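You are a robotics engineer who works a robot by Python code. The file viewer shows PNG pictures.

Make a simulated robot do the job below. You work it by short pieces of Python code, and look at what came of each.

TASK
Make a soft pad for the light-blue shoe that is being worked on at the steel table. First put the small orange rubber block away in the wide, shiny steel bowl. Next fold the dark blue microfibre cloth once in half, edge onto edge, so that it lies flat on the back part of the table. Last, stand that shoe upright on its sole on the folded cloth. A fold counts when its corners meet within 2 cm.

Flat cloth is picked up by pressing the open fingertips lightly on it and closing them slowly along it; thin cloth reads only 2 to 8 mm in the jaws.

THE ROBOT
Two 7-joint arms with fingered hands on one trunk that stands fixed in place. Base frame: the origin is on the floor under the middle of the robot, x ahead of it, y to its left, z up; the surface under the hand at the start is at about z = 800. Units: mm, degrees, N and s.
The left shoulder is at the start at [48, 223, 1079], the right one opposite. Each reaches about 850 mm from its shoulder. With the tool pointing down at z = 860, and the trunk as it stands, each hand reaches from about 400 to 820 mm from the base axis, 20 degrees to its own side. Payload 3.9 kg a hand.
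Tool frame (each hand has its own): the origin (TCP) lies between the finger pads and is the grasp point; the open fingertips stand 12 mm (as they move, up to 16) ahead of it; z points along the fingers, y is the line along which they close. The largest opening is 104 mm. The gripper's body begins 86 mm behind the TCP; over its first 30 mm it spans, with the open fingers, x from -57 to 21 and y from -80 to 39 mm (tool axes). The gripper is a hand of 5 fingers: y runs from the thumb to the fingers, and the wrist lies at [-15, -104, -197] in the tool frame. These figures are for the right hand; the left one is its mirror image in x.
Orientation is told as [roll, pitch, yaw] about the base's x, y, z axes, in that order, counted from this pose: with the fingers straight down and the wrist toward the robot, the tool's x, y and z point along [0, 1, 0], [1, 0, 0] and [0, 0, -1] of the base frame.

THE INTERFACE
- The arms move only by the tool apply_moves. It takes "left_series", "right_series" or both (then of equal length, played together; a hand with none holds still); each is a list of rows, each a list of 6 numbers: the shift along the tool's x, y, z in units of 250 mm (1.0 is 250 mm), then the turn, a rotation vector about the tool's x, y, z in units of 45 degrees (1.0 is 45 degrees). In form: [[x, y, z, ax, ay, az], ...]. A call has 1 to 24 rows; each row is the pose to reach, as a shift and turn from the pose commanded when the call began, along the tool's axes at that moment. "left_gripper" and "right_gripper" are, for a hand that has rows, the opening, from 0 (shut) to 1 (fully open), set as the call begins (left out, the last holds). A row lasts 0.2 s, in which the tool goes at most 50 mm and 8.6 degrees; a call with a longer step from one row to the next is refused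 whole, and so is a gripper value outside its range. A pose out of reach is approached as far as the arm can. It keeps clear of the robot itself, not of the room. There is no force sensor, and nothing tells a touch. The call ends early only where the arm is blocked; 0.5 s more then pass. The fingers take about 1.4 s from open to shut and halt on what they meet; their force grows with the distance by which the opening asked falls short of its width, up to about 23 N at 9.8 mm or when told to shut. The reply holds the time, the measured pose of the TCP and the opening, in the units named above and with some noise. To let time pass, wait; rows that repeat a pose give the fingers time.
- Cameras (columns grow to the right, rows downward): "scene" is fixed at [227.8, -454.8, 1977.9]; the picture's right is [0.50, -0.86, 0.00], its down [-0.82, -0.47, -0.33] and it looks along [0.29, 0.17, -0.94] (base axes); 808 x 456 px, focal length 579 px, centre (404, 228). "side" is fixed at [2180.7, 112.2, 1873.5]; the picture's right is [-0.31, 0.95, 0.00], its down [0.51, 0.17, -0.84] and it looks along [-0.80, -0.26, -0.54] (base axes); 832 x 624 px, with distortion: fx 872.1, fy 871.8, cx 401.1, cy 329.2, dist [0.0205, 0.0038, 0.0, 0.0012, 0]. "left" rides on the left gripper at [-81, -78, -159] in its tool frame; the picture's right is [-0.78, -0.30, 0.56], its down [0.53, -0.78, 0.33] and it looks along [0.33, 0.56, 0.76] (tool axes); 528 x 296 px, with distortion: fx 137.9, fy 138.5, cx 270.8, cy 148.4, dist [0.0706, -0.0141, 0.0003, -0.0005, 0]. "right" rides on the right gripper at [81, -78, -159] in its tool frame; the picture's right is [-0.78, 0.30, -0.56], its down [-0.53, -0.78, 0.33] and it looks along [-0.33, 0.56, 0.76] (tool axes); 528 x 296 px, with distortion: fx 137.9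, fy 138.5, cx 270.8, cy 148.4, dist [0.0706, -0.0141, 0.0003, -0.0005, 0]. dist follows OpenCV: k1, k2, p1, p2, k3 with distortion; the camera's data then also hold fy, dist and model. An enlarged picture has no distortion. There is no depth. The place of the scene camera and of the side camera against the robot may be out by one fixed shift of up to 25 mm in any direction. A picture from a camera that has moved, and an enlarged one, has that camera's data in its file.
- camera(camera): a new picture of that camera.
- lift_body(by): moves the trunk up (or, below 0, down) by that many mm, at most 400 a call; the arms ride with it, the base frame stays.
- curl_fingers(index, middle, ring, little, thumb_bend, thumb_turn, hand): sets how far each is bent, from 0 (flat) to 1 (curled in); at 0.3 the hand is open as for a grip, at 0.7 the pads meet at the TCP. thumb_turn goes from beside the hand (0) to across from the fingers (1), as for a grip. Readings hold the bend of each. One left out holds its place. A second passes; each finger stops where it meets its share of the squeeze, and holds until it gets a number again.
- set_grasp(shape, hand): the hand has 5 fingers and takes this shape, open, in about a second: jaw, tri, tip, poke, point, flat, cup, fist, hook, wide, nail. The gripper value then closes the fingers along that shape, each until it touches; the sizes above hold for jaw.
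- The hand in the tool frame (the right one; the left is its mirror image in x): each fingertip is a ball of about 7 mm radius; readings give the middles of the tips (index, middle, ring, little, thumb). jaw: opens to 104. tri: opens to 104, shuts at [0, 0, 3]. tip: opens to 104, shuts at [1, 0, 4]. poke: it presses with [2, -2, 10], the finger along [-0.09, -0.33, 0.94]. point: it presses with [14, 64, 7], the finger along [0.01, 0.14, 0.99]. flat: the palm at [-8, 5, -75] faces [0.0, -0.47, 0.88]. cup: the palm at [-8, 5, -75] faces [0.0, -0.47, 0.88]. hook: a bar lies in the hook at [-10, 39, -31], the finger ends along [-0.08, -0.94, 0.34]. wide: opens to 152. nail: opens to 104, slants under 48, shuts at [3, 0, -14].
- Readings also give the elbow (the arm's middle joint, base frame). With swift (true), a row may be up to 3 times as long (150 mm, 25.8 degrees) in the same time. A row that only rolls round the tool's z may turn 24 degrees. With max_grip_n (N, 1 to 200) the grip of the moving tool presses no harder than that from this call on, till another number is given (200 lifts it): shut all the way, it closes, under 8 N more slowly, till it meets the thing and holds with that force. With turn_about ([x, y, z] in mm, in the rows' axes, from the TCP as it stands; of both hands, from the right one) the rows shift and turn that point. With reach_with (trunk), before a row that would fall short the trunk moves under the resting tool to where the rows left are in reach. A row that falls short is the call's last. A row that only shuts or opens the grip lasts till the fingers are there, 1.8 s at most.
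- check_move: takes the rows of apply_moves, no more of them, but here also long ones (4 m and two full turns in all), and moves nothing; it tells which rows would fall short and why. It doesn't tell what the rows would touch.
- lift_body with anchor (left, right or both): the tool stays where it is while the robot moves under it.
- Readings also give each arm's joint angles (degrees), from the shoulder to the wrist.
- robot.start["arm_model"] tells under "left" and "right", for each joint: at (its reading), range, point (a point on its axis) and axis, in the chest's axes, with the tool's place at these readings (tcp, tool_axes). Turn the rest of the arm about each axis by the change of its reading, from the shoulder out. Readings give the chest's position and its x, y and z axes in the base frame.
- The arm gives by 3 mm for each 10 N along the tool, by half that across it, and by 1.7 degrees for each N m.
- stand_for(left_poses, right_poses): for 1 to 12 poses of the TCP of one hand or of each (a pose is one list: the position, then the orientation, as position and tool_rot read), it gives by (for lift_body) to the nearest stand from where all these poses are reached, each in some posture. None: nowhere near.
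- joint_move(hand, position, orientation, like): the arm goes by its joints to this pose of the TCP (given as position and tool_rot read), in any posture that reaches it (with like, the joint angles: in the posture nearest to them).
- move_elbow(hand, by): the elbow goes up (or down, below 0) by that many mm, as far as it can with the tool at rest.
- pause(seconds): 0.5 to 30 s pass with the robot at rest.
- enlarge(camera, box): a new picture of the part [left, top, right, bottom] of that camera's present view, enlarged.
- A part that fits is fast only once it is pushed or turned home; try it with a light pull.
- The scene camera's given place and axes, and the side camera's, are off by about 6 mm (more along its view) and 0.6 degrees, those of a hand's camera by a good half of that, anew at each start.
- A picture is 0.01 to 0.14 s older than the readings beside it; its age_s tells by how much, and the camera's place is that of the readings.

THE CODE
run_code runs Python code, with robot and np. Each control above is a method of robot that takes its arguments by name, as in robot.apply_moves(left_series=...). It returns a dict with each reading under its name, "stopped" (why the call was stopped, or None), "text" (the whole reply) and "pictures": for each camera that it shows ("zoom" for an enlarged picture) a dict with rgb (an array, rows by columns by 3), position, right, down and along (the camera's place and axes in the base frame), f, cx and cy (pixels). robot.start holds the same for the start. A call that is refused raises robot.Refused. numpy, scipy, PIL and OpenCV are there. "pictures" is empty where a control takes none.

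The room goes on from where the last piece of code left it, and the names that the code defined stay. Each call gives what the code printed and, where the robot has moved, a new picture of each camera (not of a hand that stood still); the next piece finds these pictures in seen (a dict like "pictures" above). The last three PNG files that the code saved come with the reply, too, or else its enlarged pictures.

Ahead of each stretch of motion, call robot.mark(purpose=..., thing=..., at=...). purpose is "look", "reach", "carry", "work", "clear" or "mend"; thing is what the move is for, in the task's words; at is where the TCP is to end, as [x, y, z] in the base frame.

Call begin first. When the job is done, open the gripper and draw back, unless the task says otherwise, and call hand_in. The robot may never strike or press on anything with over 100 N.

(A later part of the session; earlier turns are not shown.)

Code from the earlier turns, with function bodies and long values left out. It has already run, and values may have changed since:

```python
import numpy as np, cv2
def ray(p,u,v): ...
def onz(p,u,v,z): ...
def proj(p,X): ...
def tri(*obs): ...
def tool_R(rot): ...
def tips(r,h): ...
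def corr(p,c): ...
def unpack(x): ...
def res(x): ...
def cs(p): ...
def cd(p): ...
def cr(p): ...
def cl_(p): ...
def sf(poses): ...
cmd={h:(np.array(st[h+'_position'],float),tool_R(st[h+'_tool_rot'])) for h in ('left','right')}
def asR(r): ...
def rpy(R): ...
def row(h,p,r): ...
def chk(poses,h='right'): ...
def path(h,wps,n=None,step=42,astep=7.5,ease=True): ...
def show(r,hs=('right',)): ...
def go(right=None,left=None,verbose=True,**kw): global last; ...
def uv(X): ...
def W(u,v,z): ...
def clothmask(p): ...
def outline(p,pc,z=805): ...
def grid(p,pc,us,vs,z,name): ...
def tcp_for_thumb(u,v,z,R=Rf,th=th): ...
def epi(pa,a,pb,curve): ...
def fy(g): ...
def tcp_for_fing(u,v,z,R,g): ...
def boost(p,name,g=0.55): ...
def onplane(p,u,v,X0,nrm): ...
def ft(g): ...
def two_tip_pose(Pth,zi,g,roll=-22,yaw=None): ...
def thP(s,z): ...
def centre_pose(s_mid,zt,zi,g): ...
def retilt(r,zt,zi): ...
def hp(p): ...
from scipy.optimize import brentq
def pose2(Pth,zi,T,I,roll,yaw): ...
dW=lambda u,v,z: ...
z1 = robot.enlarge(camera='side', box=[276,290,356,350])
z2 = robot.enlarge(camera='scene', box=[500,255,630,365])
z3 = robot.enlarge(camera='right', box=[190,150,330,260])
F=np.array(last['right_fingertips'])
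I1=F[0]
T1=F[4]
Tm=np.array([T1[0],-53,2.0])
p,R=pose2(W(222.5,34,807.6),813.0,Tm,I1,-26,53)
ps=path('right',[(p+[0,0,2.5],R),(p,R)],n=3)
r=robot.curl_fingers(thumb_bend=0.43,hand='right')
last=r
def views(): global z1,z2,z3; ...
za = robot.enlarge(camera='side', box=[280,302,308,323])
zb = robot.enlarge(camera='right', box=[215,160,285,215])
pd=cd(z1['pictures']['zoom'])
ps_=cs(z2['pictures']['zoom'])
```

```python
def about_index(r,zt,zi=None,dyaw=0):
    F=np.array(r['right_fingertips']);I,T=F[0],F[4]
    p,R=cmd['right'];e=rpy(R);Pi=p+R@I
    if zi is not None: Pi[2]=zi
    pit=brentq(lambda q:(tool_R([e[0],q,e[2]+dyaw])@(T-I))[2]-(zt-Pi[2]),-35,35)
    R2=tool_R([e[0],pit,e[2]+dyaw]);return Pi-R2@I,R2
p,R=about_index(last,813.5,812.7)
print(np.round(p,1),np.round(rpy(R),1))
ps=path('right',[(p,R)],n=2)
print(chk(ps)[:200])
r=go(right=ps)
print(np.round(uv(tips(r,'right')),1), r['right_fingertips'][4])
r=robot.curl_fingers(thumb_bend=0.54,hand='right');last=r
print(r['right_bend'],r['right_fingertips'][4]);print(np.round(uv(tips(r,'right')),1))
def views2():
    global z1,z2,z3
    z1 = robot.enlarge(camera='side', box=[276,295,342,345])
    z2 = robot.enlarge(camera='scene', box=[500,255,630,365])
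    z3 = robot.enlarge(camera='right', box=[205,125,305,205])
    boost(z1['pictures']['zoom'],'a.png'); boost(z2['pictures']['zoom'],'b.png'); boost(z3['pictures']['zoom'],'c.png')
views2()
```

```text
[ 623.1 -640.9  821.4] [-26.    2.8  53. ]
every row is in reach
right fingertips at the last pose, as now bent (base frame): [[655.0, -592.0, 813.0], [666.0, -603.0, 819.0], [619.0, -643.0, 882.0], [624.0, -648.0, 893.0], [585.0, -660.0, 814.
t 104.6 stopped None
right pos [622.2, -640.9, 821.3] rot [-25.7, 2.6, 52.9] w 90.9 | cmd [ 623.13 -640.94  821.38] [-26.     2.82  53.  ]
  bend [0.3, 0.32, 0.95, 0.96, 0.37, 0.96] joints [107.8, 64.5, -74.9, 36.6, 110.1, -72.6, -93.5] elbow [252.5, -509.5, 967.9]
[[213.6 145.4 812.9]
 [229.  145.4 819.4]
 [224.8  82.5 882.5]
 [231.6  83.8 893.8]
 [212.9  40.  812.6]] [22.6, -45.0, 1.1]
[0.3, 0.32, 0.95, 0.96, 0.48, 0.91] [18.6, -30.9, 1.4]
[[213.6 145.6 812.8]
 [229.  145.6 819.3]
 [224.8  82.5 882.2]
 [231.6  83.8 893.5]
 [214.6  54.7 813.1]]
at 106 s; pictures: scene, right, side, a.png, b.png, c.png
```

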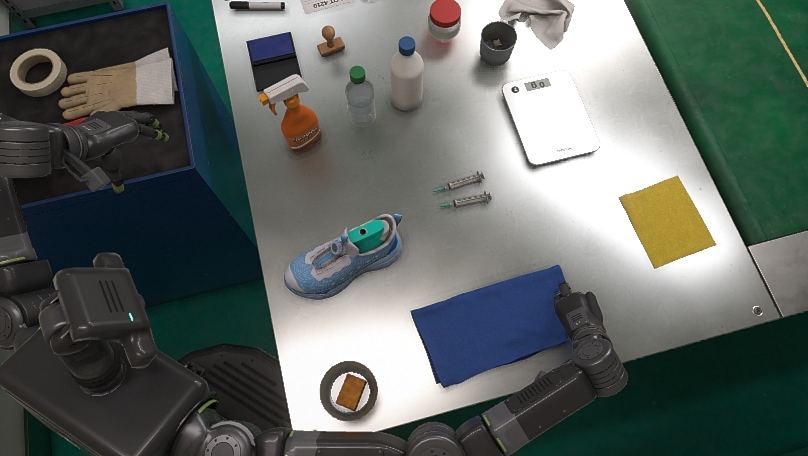

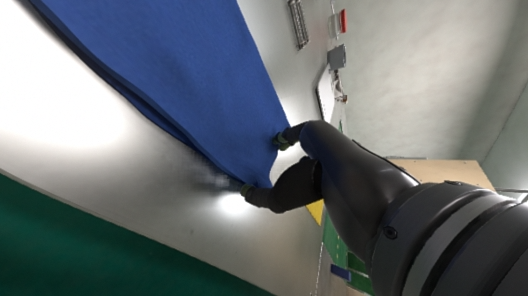

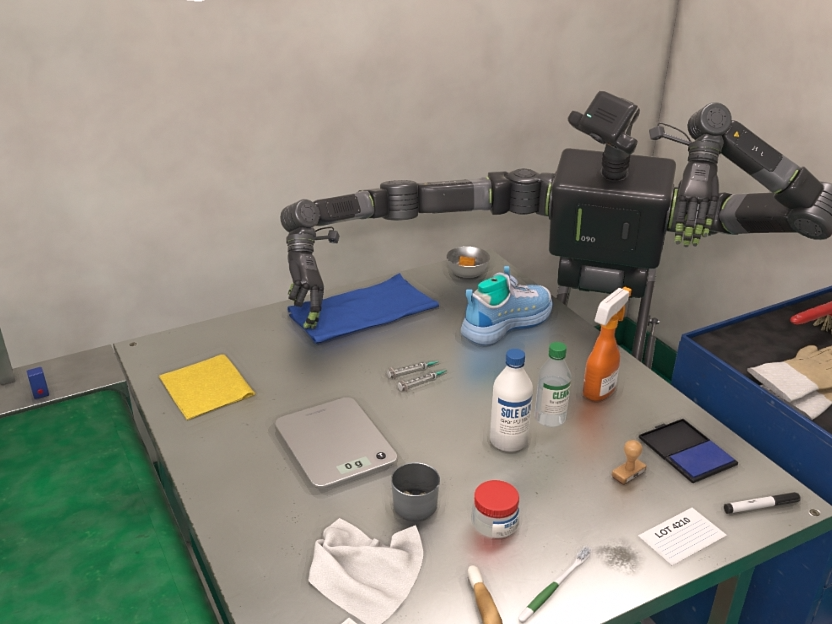

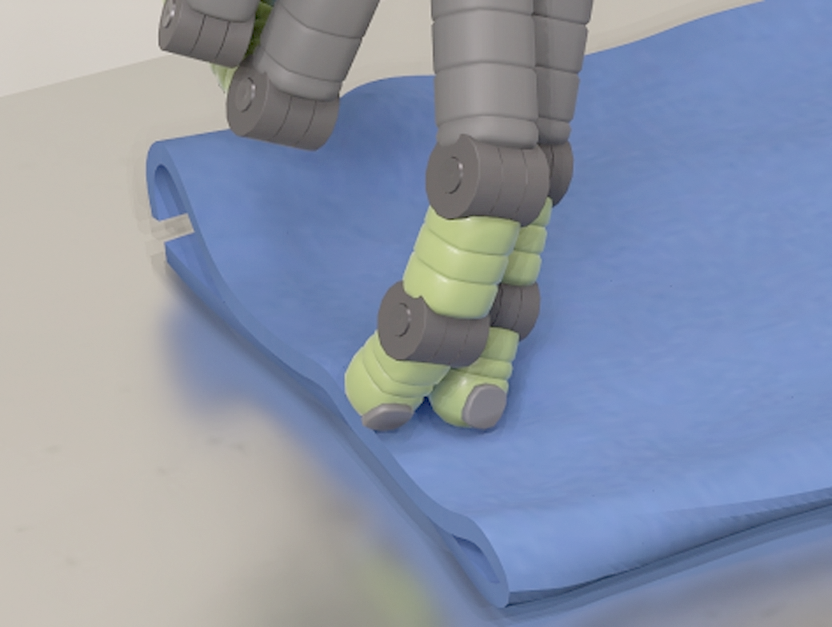

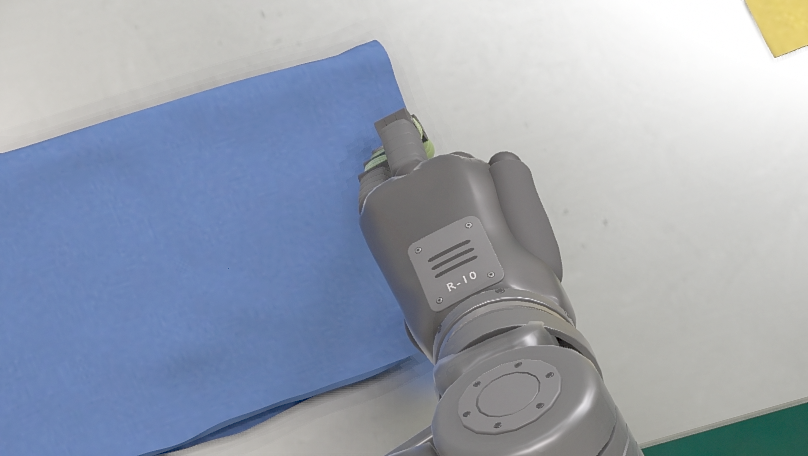

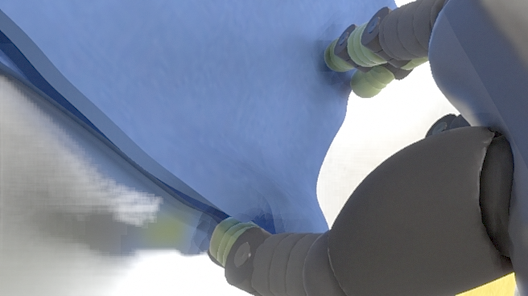

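```python
za = robot.enlarge(camera='side', box=[280,301,308,322])
zb = robot.enlarge(camera='right', box=[220,160,285,210])
boost(za['pictures']['zoom'],'a.png'); boost(zb['pictures']['zoom'],'b.png')
pd=cd(z1['pictures']['zoom'])
for nm,(a,b),zs in [('lower corner top',(166,248),(803.7,)),('lower corner bottom',(167,264),(800.3,)),('peak',(157,143),(820,824,828,832)),('tip',(160,222),(804,808,812,816)),('crease',(507,605),(800.3,))]:
    for z in zs: print(nm,np.round(uv(onz(pd,a,b,z)),1))
ps_=cs(z2['pictures']['zoom'])
for (a,b) in [(412,357),(380,373),(340,387),(300,400),(378,42)]:
    print((a,b),np.round(uv(onz(ps_,a,b,803)),1))
```

```text
lower corner top [[240.1  57.4 803.7]]
lower corner bottom [[240.3  57.6 800.3]]
peak [[236.6  46.6 820. ]]
peak [[238.7  53.  824. ]]
peak [[240.9  59.4 828. ]]
peak [[243.   65.9 832. ]]
tip [[237.9  48.5 804. ]]
tip [[240.   54.8 808. ]]
tip [[242.1  61.1 812. ]]
tip [[244.2  67.5 816. ]]
crease [[228.  195.6 800.3]]
(412, 357) [[196.8  50.3 803. ]]
(380, 373) [[179.2  46.9 803. ]]
(340, 387) [[158.2  45.4 803. ]]
(300, 400) [[137.5  44.4 803. ]]
(378, 42) [[234.5 204.6 803. ]]
at 106 s; pictures: a.png, b.png
```

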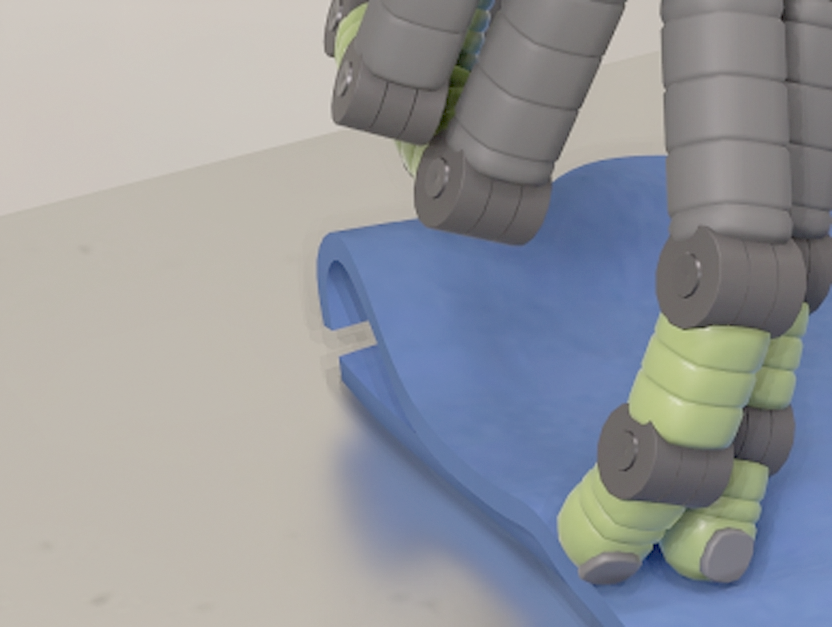

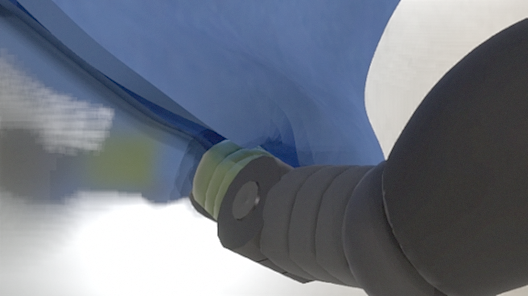

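```python
ps=path('right',[(cmd['right'][0]+dW(0,-5,9),cmd['right'][1])],n=2)
r=go(right=ps)
r=robot.curl_fingers(thumb_bend=0.12,index=0.44,middle=0.44,hand='right');last=r
print(r['right_bend'],r['right_fingertips']);print(np.round(uv(tips(r,'right')),1))
views2()
```

```text
t 107.6 stopped None
right pos [619.1, -644.6, 830.0] rot [-25.7, 2.6, 53.0] w 75.0 | cmd [ 619.57 -644.45  830.38] [-26.     2.82  53.  ]
  bend [0.3, 0.32, 0.95, 0.96, 0.49, 0.91] joints [109.2, 64.5, -74.7, 35.7, 109.3, -74.1, -93.8] elbow [252.0, -507.5, 968.9]
[0.39, 0.43, 0.95, 0.96, 0.17, 0.88] [[6.3, 46.4, 4.9], [-11.6, 42.0, 3.9], [-24.6, -7.9, -55.7], [-35.7, -8.1, -62.9], [12.6, -74.6, -3.5]]
[[216.3 128.2 820.8]
 [232.4 126.6 829.6]
 [225.3  77.9 891.2]
 [232.1  79.2 902.5]
 [224.8   7.5 831.1]]
at 109 s; pictures: scene, right, side, a.png, b.png, c.png
```

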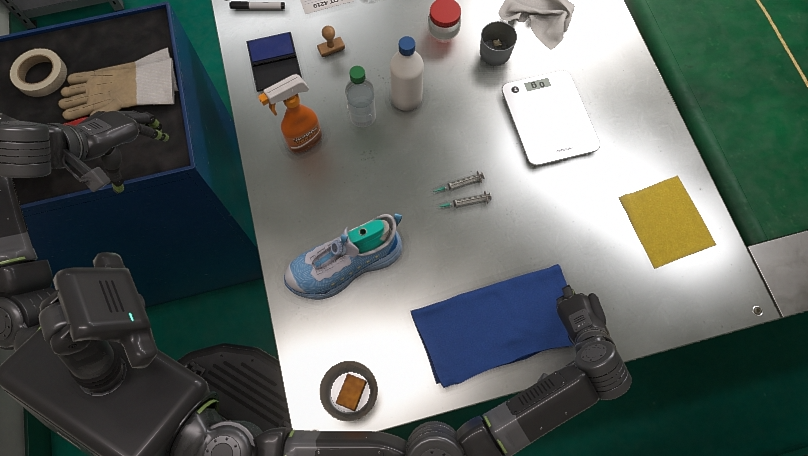

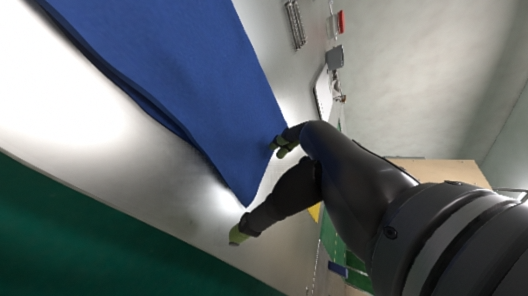

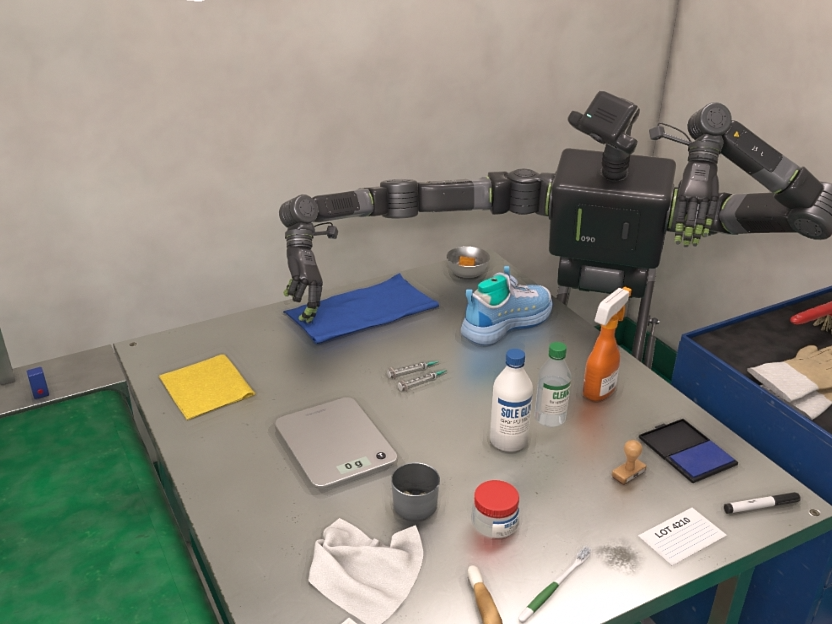

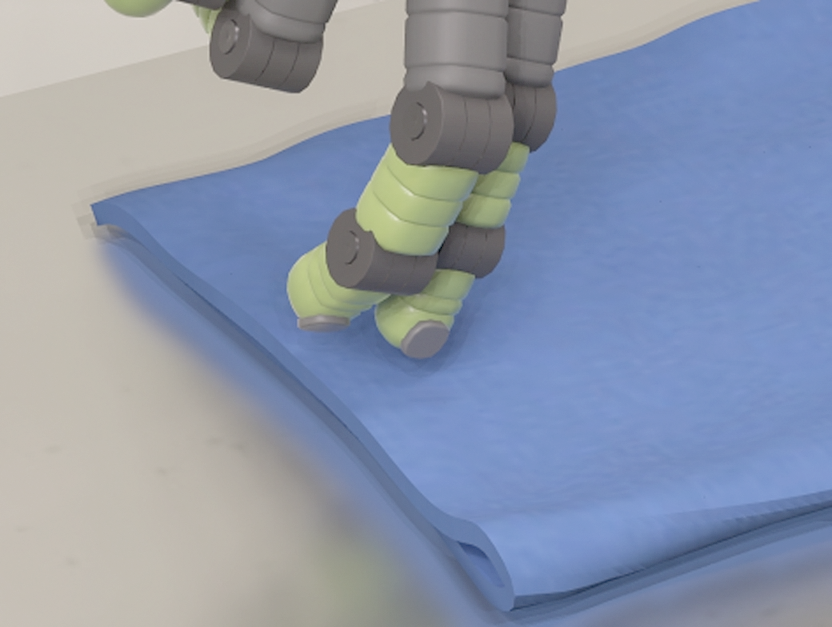

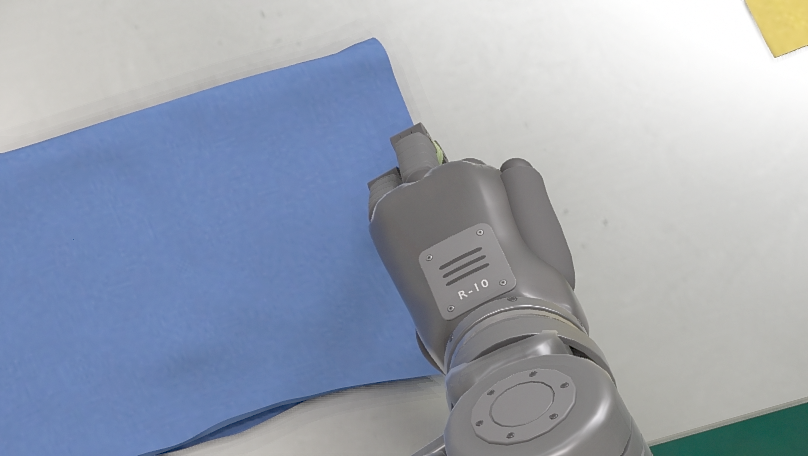

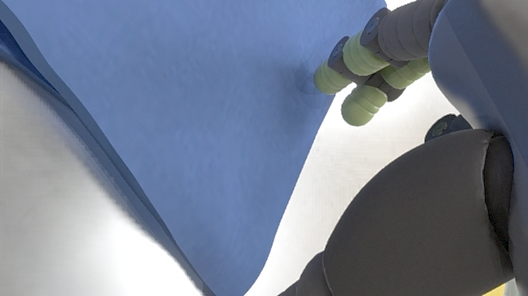

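```python
za = robot.enlarge(camera='side', box=[300,322,332,346])
zb = robot.enlarge(camera='scene', box=[525,256,578,286])
zc = robot.enlarge(camera='side', box=[280,304,308,325])
boost(za['pictures']['zoom'],'a.png'); boost(zb['pictures']['zoom'],'b.png'); boost(zc['pictures']['zoom'],'c.png')
pd=cd(z1['pictures']['zoom'])
for nm,(a,b),zs in [('top corner',(92,205),(807,809,811)),('crease',(512,610),(800.3,))]:
    for z in zs: print(nm,np.round(uv(onz(pd,a,b,z)),1))
F=np.array(last['right_fingertips'])
for roll in (-8,-12,-16):
    p,R=pose2(W(165,76,813.0),820.3,F[4],F[0],roll,23.5)
    print(roll,np.round(p,1),np.round(rpy(R),1),[np.round(uv(p+R@np.array(x)),1) for x in (F[4],F[0],F[1])])
    ps=path('right',[(p+dW(0,-4,16),R),(p,R)])
    print(len(ps),chk(ps)[:200])
```

```text
top corner [[248.7  41.5 807. ]]
top corner [[249.7  44.7 809. ]]
top corner [[250.8  47.9 811. ]]
crease [[227.8 197.5 800.3]]
-8 [ 644.2 -588.   820.4] [-8.  -7.  23.5] [array([[165.,  76., 813.]]), array([[215.4, 186.3, 820.3]]), array([[230.1, 175.5, 823.2]])]
6 every row is in reach
right fingertips at the last pose, as now bent (base frame): [[685.0, -564.0, 820.0], [687.0, -582.0, 823.0], [638.0, -609.0, 877.0], [640.0, -619.0, 885.0], [571.0, -605.0, 813.
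-12 [ 644.2 -588.1  820.9] [-12.   -6.7  23.5] [array([[165.,  76., 813.]]), array([[215.8, 186.1, 820.3]]), array([[230.2, 175.2, 824.5]])]
6 every row is in reach
right fingertips at the last pose, as now bent (base frame): [[686.0, -565.0, 820.0], [687.0, -582.0, 824.0], [637.0, -606.0, 878.0], [638.0, -615.0, 887.0], [571.0, -605.0, 813.
-16 [ 644.1 -588.2  821.5] [-16.   -6.5  23.5] [array([[165.,  76., 813.]]), array([[216.3, 185.9, 820.3]]), array([[230.3, 175.1, 825.7]])]
6 every row is in reach
right fingertips at the last pose, as now bent (base frame): [[686.0, -565.0, 820.0], [687.0, -582.0, 825.0], [635.0, -602.0, 880.0], [637.0, -611.0, 889.0], [571.0, -605.0, 813.
at 109 s; pictures: scene, side, a.png, b.png, c.png
```

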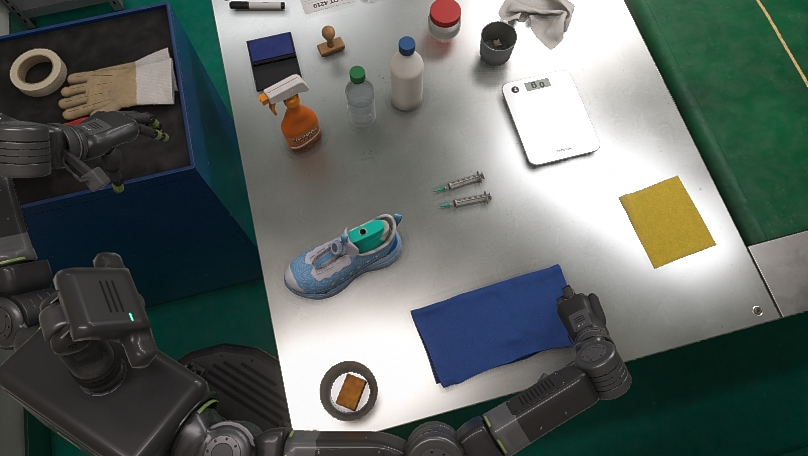

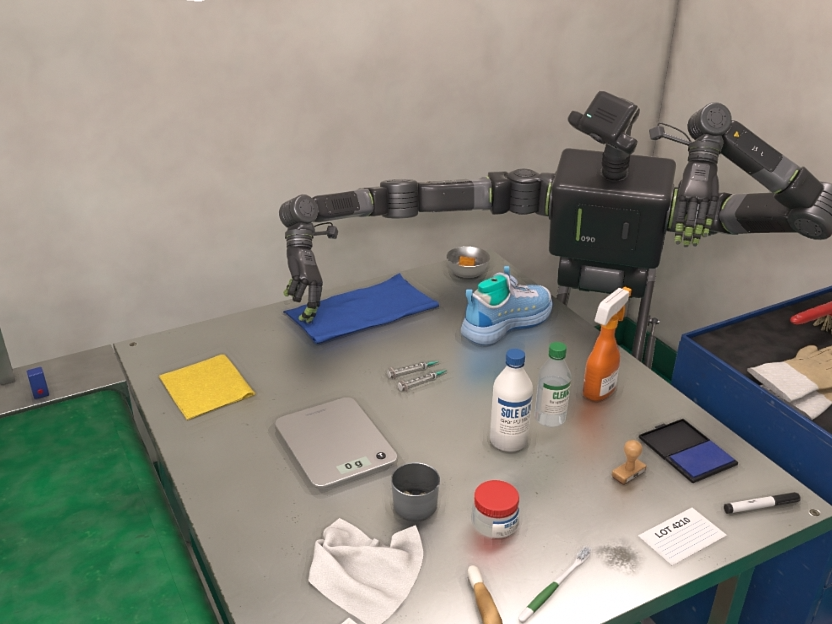

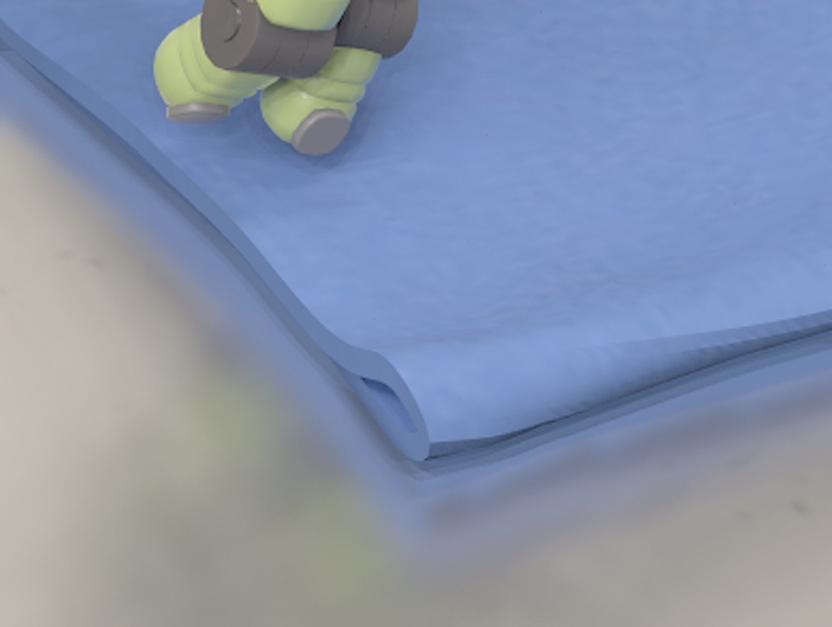

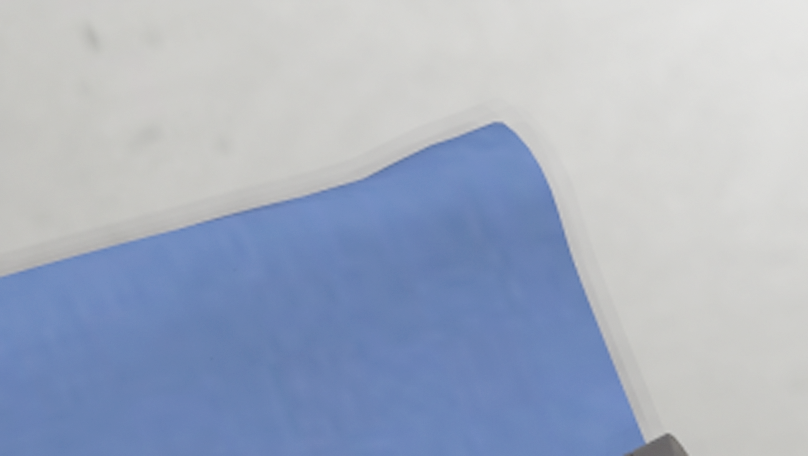

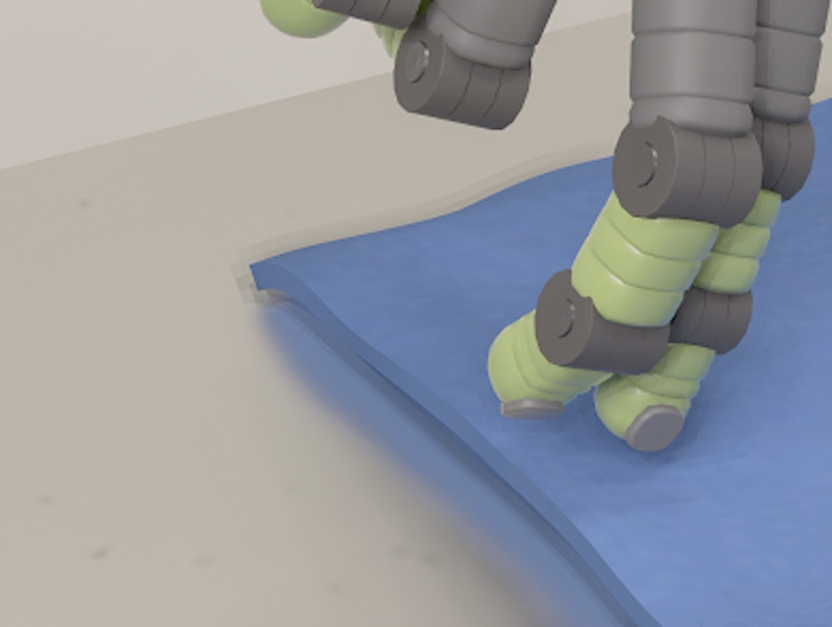

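```python
p,R=pose2(W(164,71,812.6),819.0,F[4],F[0],-12,23.5)
ps=path('right',[(p+dW(0,-4,15),R),(p,R)])
robot.mark(purpose='work',thing='fold of the dark blue cloth (roll it outward at the far end)',at=[float(x) for x in p])
r=go(right=ps)
print(np.round(uv(tips(r,'right')),1))
def views3():
    global z1,z2,z3
    z1 = robot.enlarge(camera='side', box=[276,298,342,348])
    z2 = robot.enlarge(camera='scene', box=[500,255,630,365])
    z3 = robot.enlarge(camera='right', box=[205,105,335,215])
    boost(z1['pictures']['zoom'],'a.png'); boost(z2['pictures']['zoom'],'b.png'); boost(z3['pictures']['zoom'],'c.png')
views3()
```

```text
t 110.9 stopped None
right pos [639.6, -589.4, 820.3] rot [-11.8, -5.9, 23.5] w 100.7 | cmd [ 639.98 -590.88  819.98] [-12.    -6.29  23.5 ]
  bend [0.44, 0.43, 0.95, 0.96, 0.14, 0.88] joints [106.7, 69.3, -79.4, 55.6, 103.8, -58.0, -45.4] elbow [227.4, -522.1, 965.4]
[[211.7 176.8 819.6]
 [227.9 171.1 823.2]
 [208.3 118.8 878.7]
 [216.7 114.3 888. ]
 [162.3  72.2 815. ]]
at 111 s; pictures: scene, right, side, a.png, b.png, c.png
```

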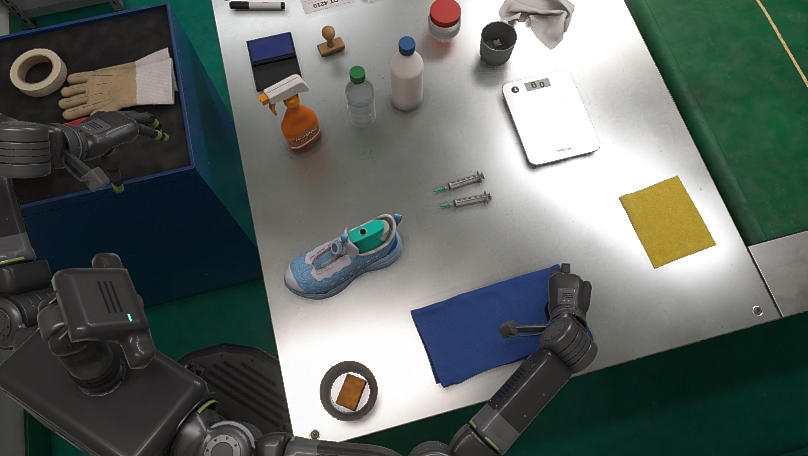

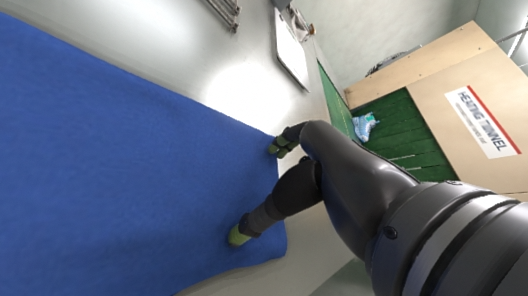

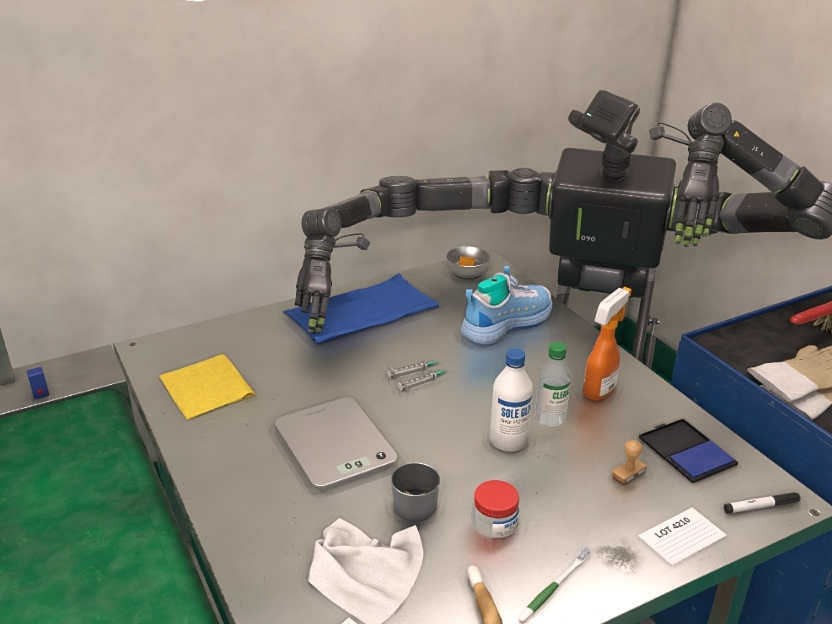

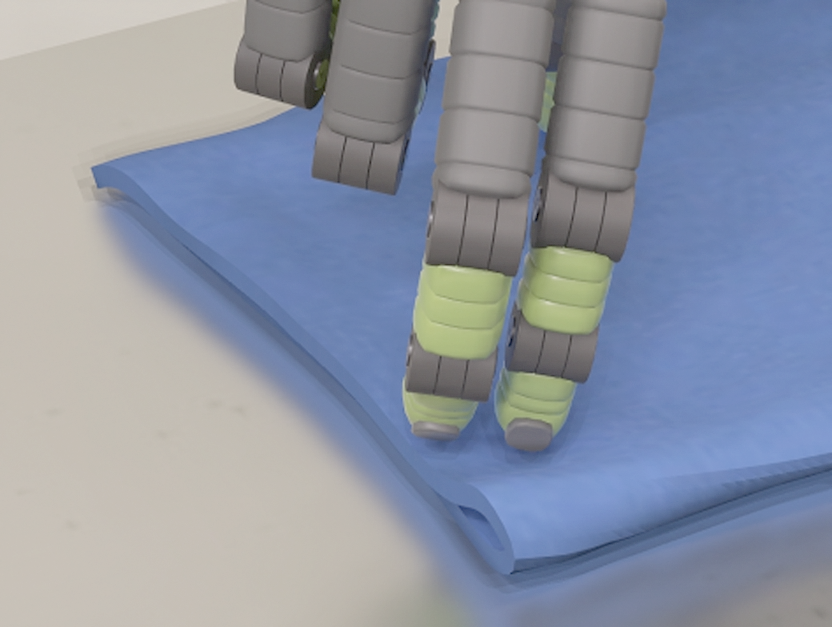

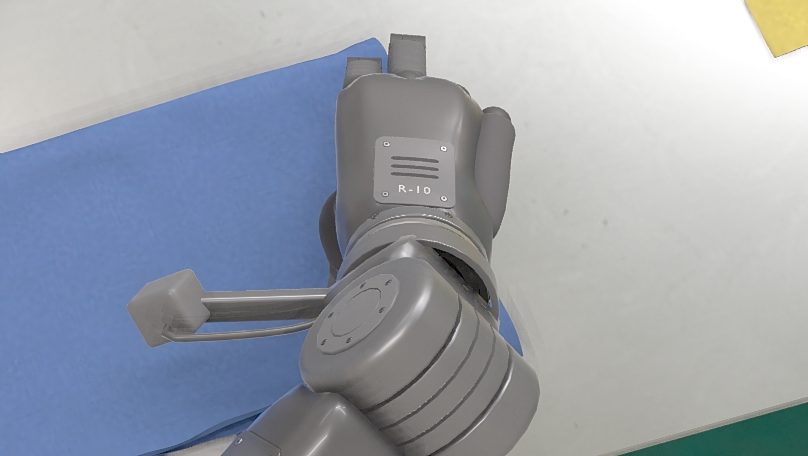

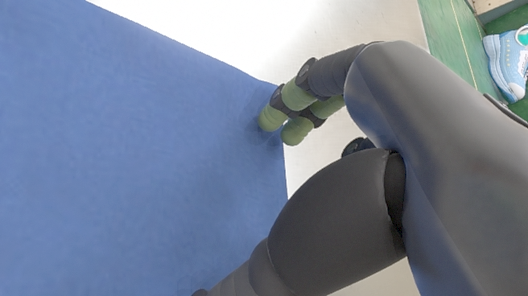

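```python
def about_thumb(r,dzi):
    """turn about the thumb tip so that the index tip changes its height by dzi"""
    F=np.array(r['right_fingertips']);I,T=F[0],F[4]
    p,R=cmd['right'];e=rpy(R);Pt=p+R@T;d0=(R@(I-T))[2]
    pit=brentq(lambda q:(tool_R([e[0],q,e[2]])@(I-T))[2]-d0-dzi,-40,40)
    R2=tool_R([e[0],pit,e[2]]);return Pt-R2@T,R2
p,R=about_thumb(last,-2.6)
r=go(right=[(p,R)])
print(np.round(uv(tips(r,'right')),1))
r=robot.curl_fingers(index=0.28,middle=0.28,hand='right');last=r
print(r['right_bend'],r['right_fingertips']);print(np.round(uv(tips(r,'right')),1))
views3()
```

```text
t 111.5 stopped None
right pos [641.0, -591.1, 818.1] rot [-11.7, -5.0, 23.4] w 100.8 | cmd [ 640.09 -590.84  818.31] [-12.   -5.   23.5]
  bend [0.44, 0.43, 0.95, 0.96, 0.14, 0.88] joints [107.1, 68.6, -79.7, 54.8, 103.0, -58.9, -45.2] elbow [232.3, -520.4, 963.2]
[[214.  176.6 816.8]
 [230.2 170.9 820.3]
 [210.9 119.4 876.7]
 [219.4 115.  886. ]
 [164.2  71.5 813.9]]
[0.3, 0.28, 0.95, 0.96, 0.15, 0.88] [[5.6, 59.3, 3.1], [-10.7, 62.1, 3.6], [-24.6, -7.9, -55.7], [-35.7, -8.1, -62.9], [12.8, -74.7, -5.0]]
[[220.5 193.3 819.2]
 [236.4 189.9 822.3]
 [210.8 119.4 876.8]
 [219.2 115.  886.1]
 [164.   71.5 814. ]]
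at 113 s; pictures: scene, right, side, a.png, b.png, c.png
```

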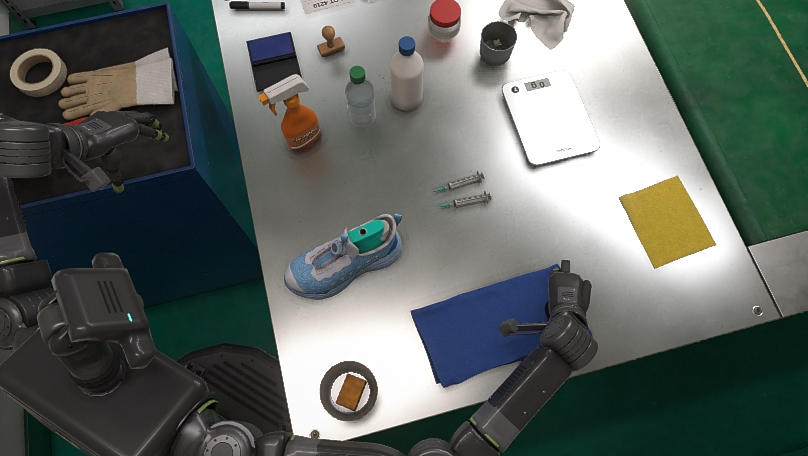

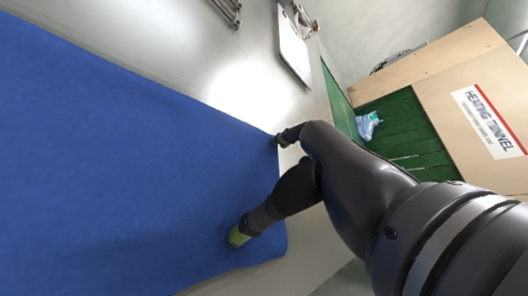

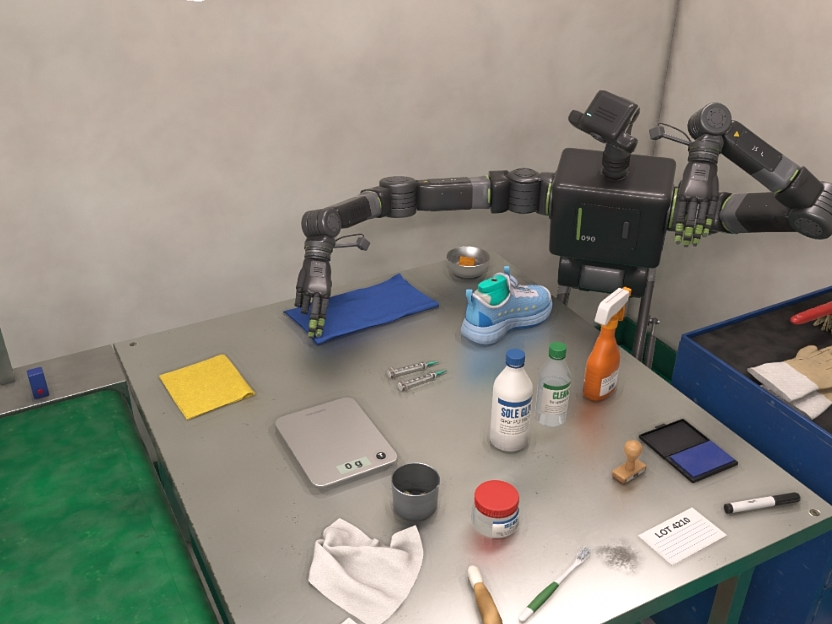

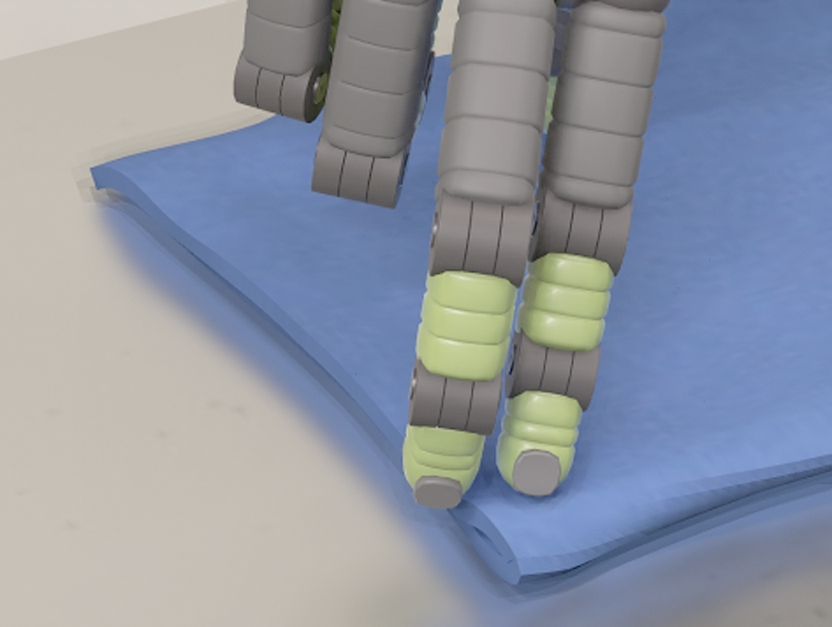

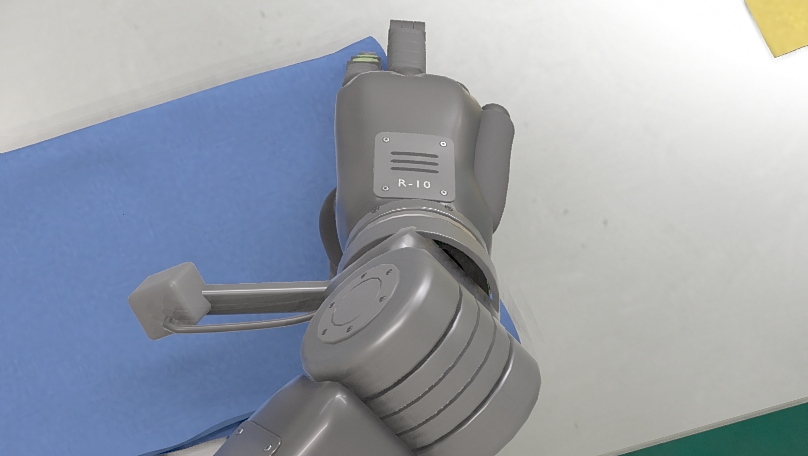

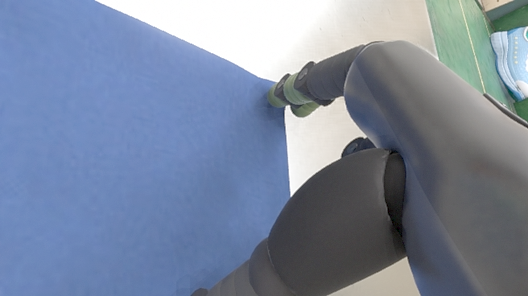

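```python
I3=np.array([6,59,3.3]);Ts=np.array([20,-36,1.3]);Te=np.array([13,-11,1.5])
p,R=pose2(W(202,31,808.3),812.8,Ts,I3,-16,41)
print(np.round(p,1),np.round(rpy(R),1),[np.round(uv(p+R@np.array(x)),1) for x in (Ts,Te,I3,[-11,7,4],[-11,59,4])])
ps=path('right',[(cmd['right'][0]+dW(2,-5,18),cmd['right'][1]),(p+dW(0,0,24),R)])
print(len(ps),chk(ps+[(p,R)])[:200])
```

```text
[ 604.3 -654.4  816. ] [-16.   -1.5  41. ] [array([[202. ,  31. , 808.3]]), array([[210.3,  55.5, 810.7]]), array([[221.9, 124.9, 812.8]]), array([[235.1,  71.8, 815.4]]), array([[238.4, 123.7, 816.8]])]
3 every row is in reach
right fingertips at the last pose, as now bent (base frame): [[645.0, -612.0, 813.0], [658.0, -623.0, 817.0], [603.0, -667.0, 875.0], [608.0, -674.0, 885.0], [538.0, -693.0, 815.
at 113 s; pictures: scene, side
```

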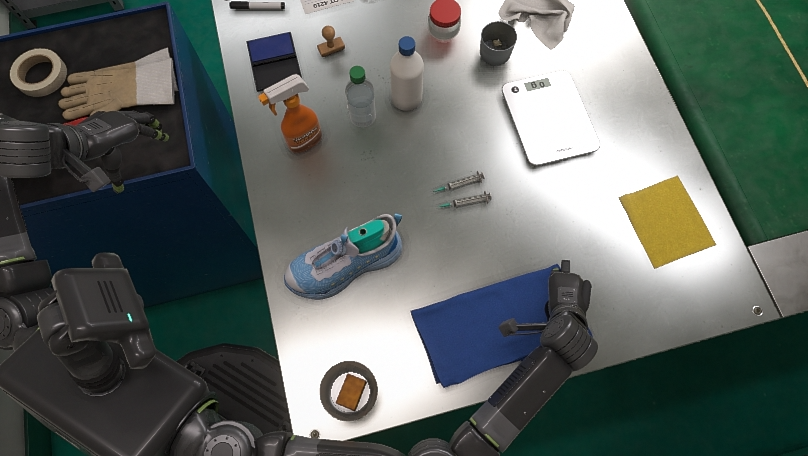

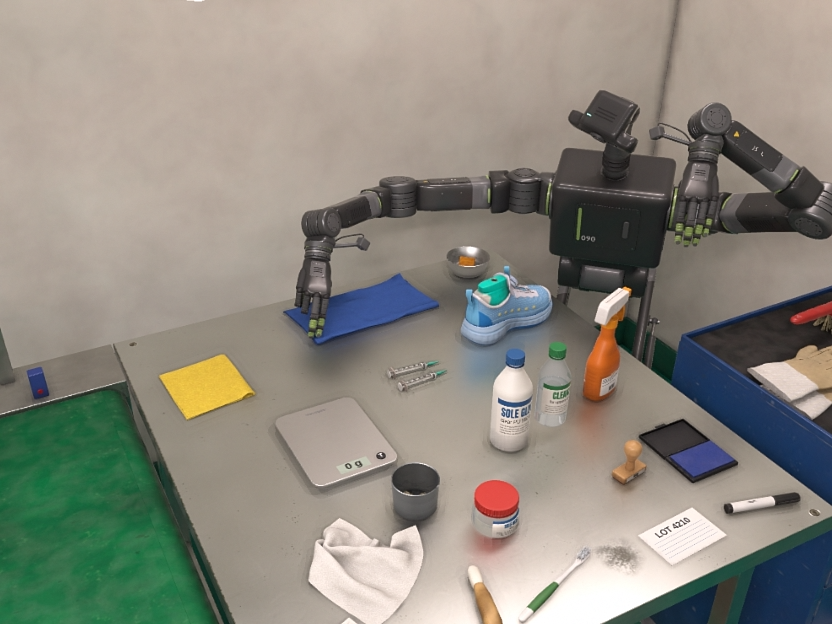

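```python
p,R=pose2(W(199,31,808.3),812.8,Ts,I3,-17,45)
print(np.round(p,1),np.round(rpy(R),1),[np.round(uv(p+R@np.array(x)),1) for x in (Ts,Te,I3,[-11,7,4],[-11,59,4])])
ps=path('right',[(cmd['right'][0]+dW(2,-4,18),cmd['right'][1]),(p+dW(0,0,17),R)],step=34)
t=chk(ps+[(p,R)]);print(len(ps),t[:60])
assert t.startswith('every')
robot.mark(purpose='reach',thing='far corner of the dark blue cloth',at=[float(x) for x in p])
r=go(right=ps)
r=robot.curl_fingers(thumb_bend=0.50,index=0.30,middle=0.93,hand='right');last=r
print(r['right_bend'],r['right_fingertips']);print(np.round(uv(tips(r,'right')),1))
views2()
```

```text
[ 601.3 -649.4  816.3] [-17.   -1.4  45. ] [array([[199. ,  31. , 808.3]]), array([[205.6,  56. , 810.8]]), array([[212.2, 126. , 812.8]]), array([[229.1,  74.1, 815.8]]), array([[228.7, 126. , 817.1]])]
5 every row is in reach
right fingertips at the last pose, as 
t 114.1 stopped None
right pos [599.5, -649.2, 833.1] rot [-16.6, -1.5, 44.8] w 119.8 | cmd [ 601.33 -649.45  833.27] [-17.   -1.4  45. ]
  bend [0.29, 0.28, 0.95, 0.96, 0.15, 0.89] joints [110.4, 62.8, -73.2, 28.4, 109.0, -79.2, -86.1] elbow [259.5, -506.4, 977.4]
[0.33, 0.63, 0.95, 0.96, 0.47, 0.91] [[5.9, 53.5, 3.5], [-10.2, 18.7, 1.4], [-24.6, -7.9, -55.7], [-35.7, -8.1, -62.9], [16.9, -35.9, 3.5]]
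[[214.4 119.6 828.8]
 [229.4  84.8 834.6]
 [227.   56.8 892.8]
 [235.6  56.4 902.9]
 [204.3  30.3 823.6]]
at 115 s; pictures: scene, right, side, a.png, b.png, c.png
```

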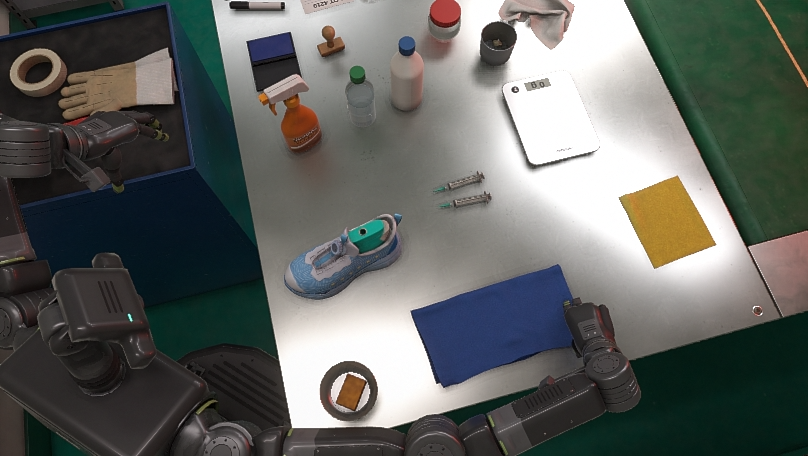

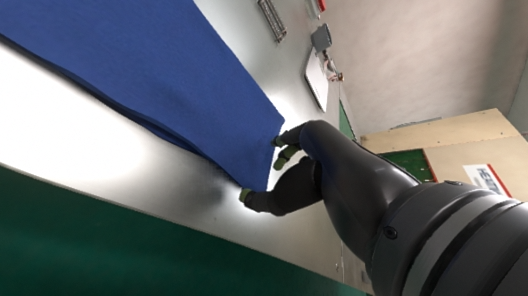

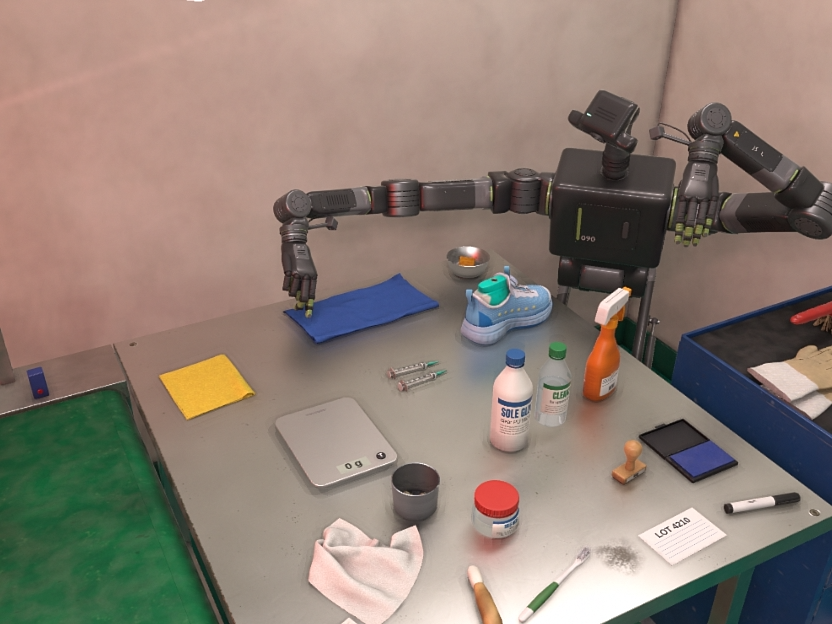

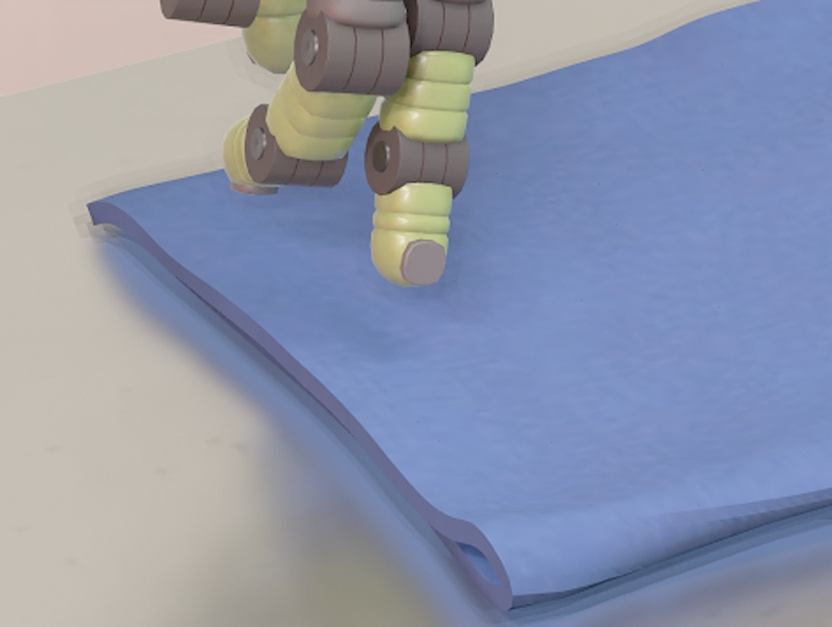

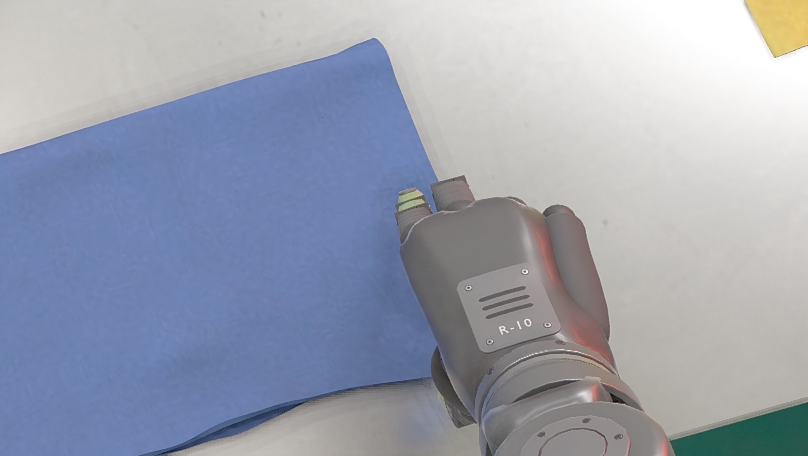

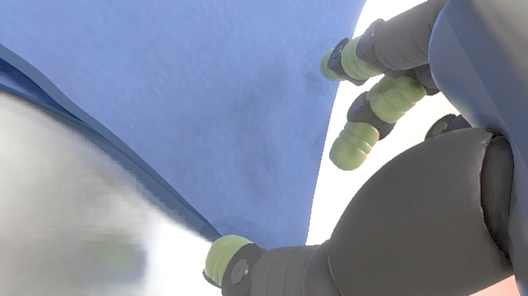

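```python
c=robot.check_move(right_series=[[0,0,0,0,0,0]])
print(c['text'][:600])
print(last['text'][:1500])
import re,json
def tips_now():
    t=robot.check_move(right_series=[[0,0,0,0,0,0]])['text']
    m=re.search(r'\(base frame\): (\[\[.*?\]\])',t);return np.array(json.loads(m.group(1)))
print(np.round(uv(tips_now()),1))
```

```text
every row is in reach
right fingertips at the last pose, as now bent (base frame): [[636.0, -608.0, 829.0], [622.0, -644.0, 836.0], [601.0, -661.0, 893.0], [606.0, -668.0, 902.0], [565.0, -664.0, 824.0]]
time: 115.3
left_position: [418.6, 171.9, 1059.5]
left_tool_rot: [-0.3, 0.0, 0.1]
left_gripper_width: 103.7
left_shape: jaw
left_bend: [0.3, 0.3, 0.3, 0.3, 0.3, 0.97]
left_fingertips: [[-5.7, 58.3, 3.2], [10.7, 59.8, 4.6], [28.1, 59.4, -0.3], [43.1, 56.6, -19.0], [0.0, -59.4, 2.1]]
left_joint angles: [135.9, 44.5, -59.0, 115.8, 95.8, -115.0, 71.3]
left_elbow: [300.9, 439.4, 1090.0]
right_position: [602.0, -651.4, 832.6]
right_tool_rot: [-16.6, -1.3, 44.8]
right_gripper_width: 75.8
right_shape: fingers
right_bend: [0.33, 0.63, 0.95, 0.96, 0.47, 0.91]
right_fingertips: [[5.9, 53.5, 3.5], [-10.2, 18.7, 1.4], [-24.6, -7.9, -55.7], [-35.7, -8.1, -62.9], [16.9, -35.9, 3.5]]
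right_joint angles: [110.4, 62.6, -73.2, 27.9, 109.0, -79.3, -86.4]
right_elbow: [260.7, -504.4, 977.1]
trunk travel left (down, up): [-99.0, 292.0]
chest position: [57.6, -1.4, 973.4]
chest axes: [[0.9548, 0.0004, -0.2972], [0.0, 1.0, 0.0015], [0.2972, -0.0014, 0.9548]]
[[212.3 120.7 829. ]
 [228.1  85.5 836. ]
 [225.5  58.6 893. ]
 [234.   57.3 902. ]
 [202.3  30.9 824. ]]
at 115 s; pictures: scene, side
```

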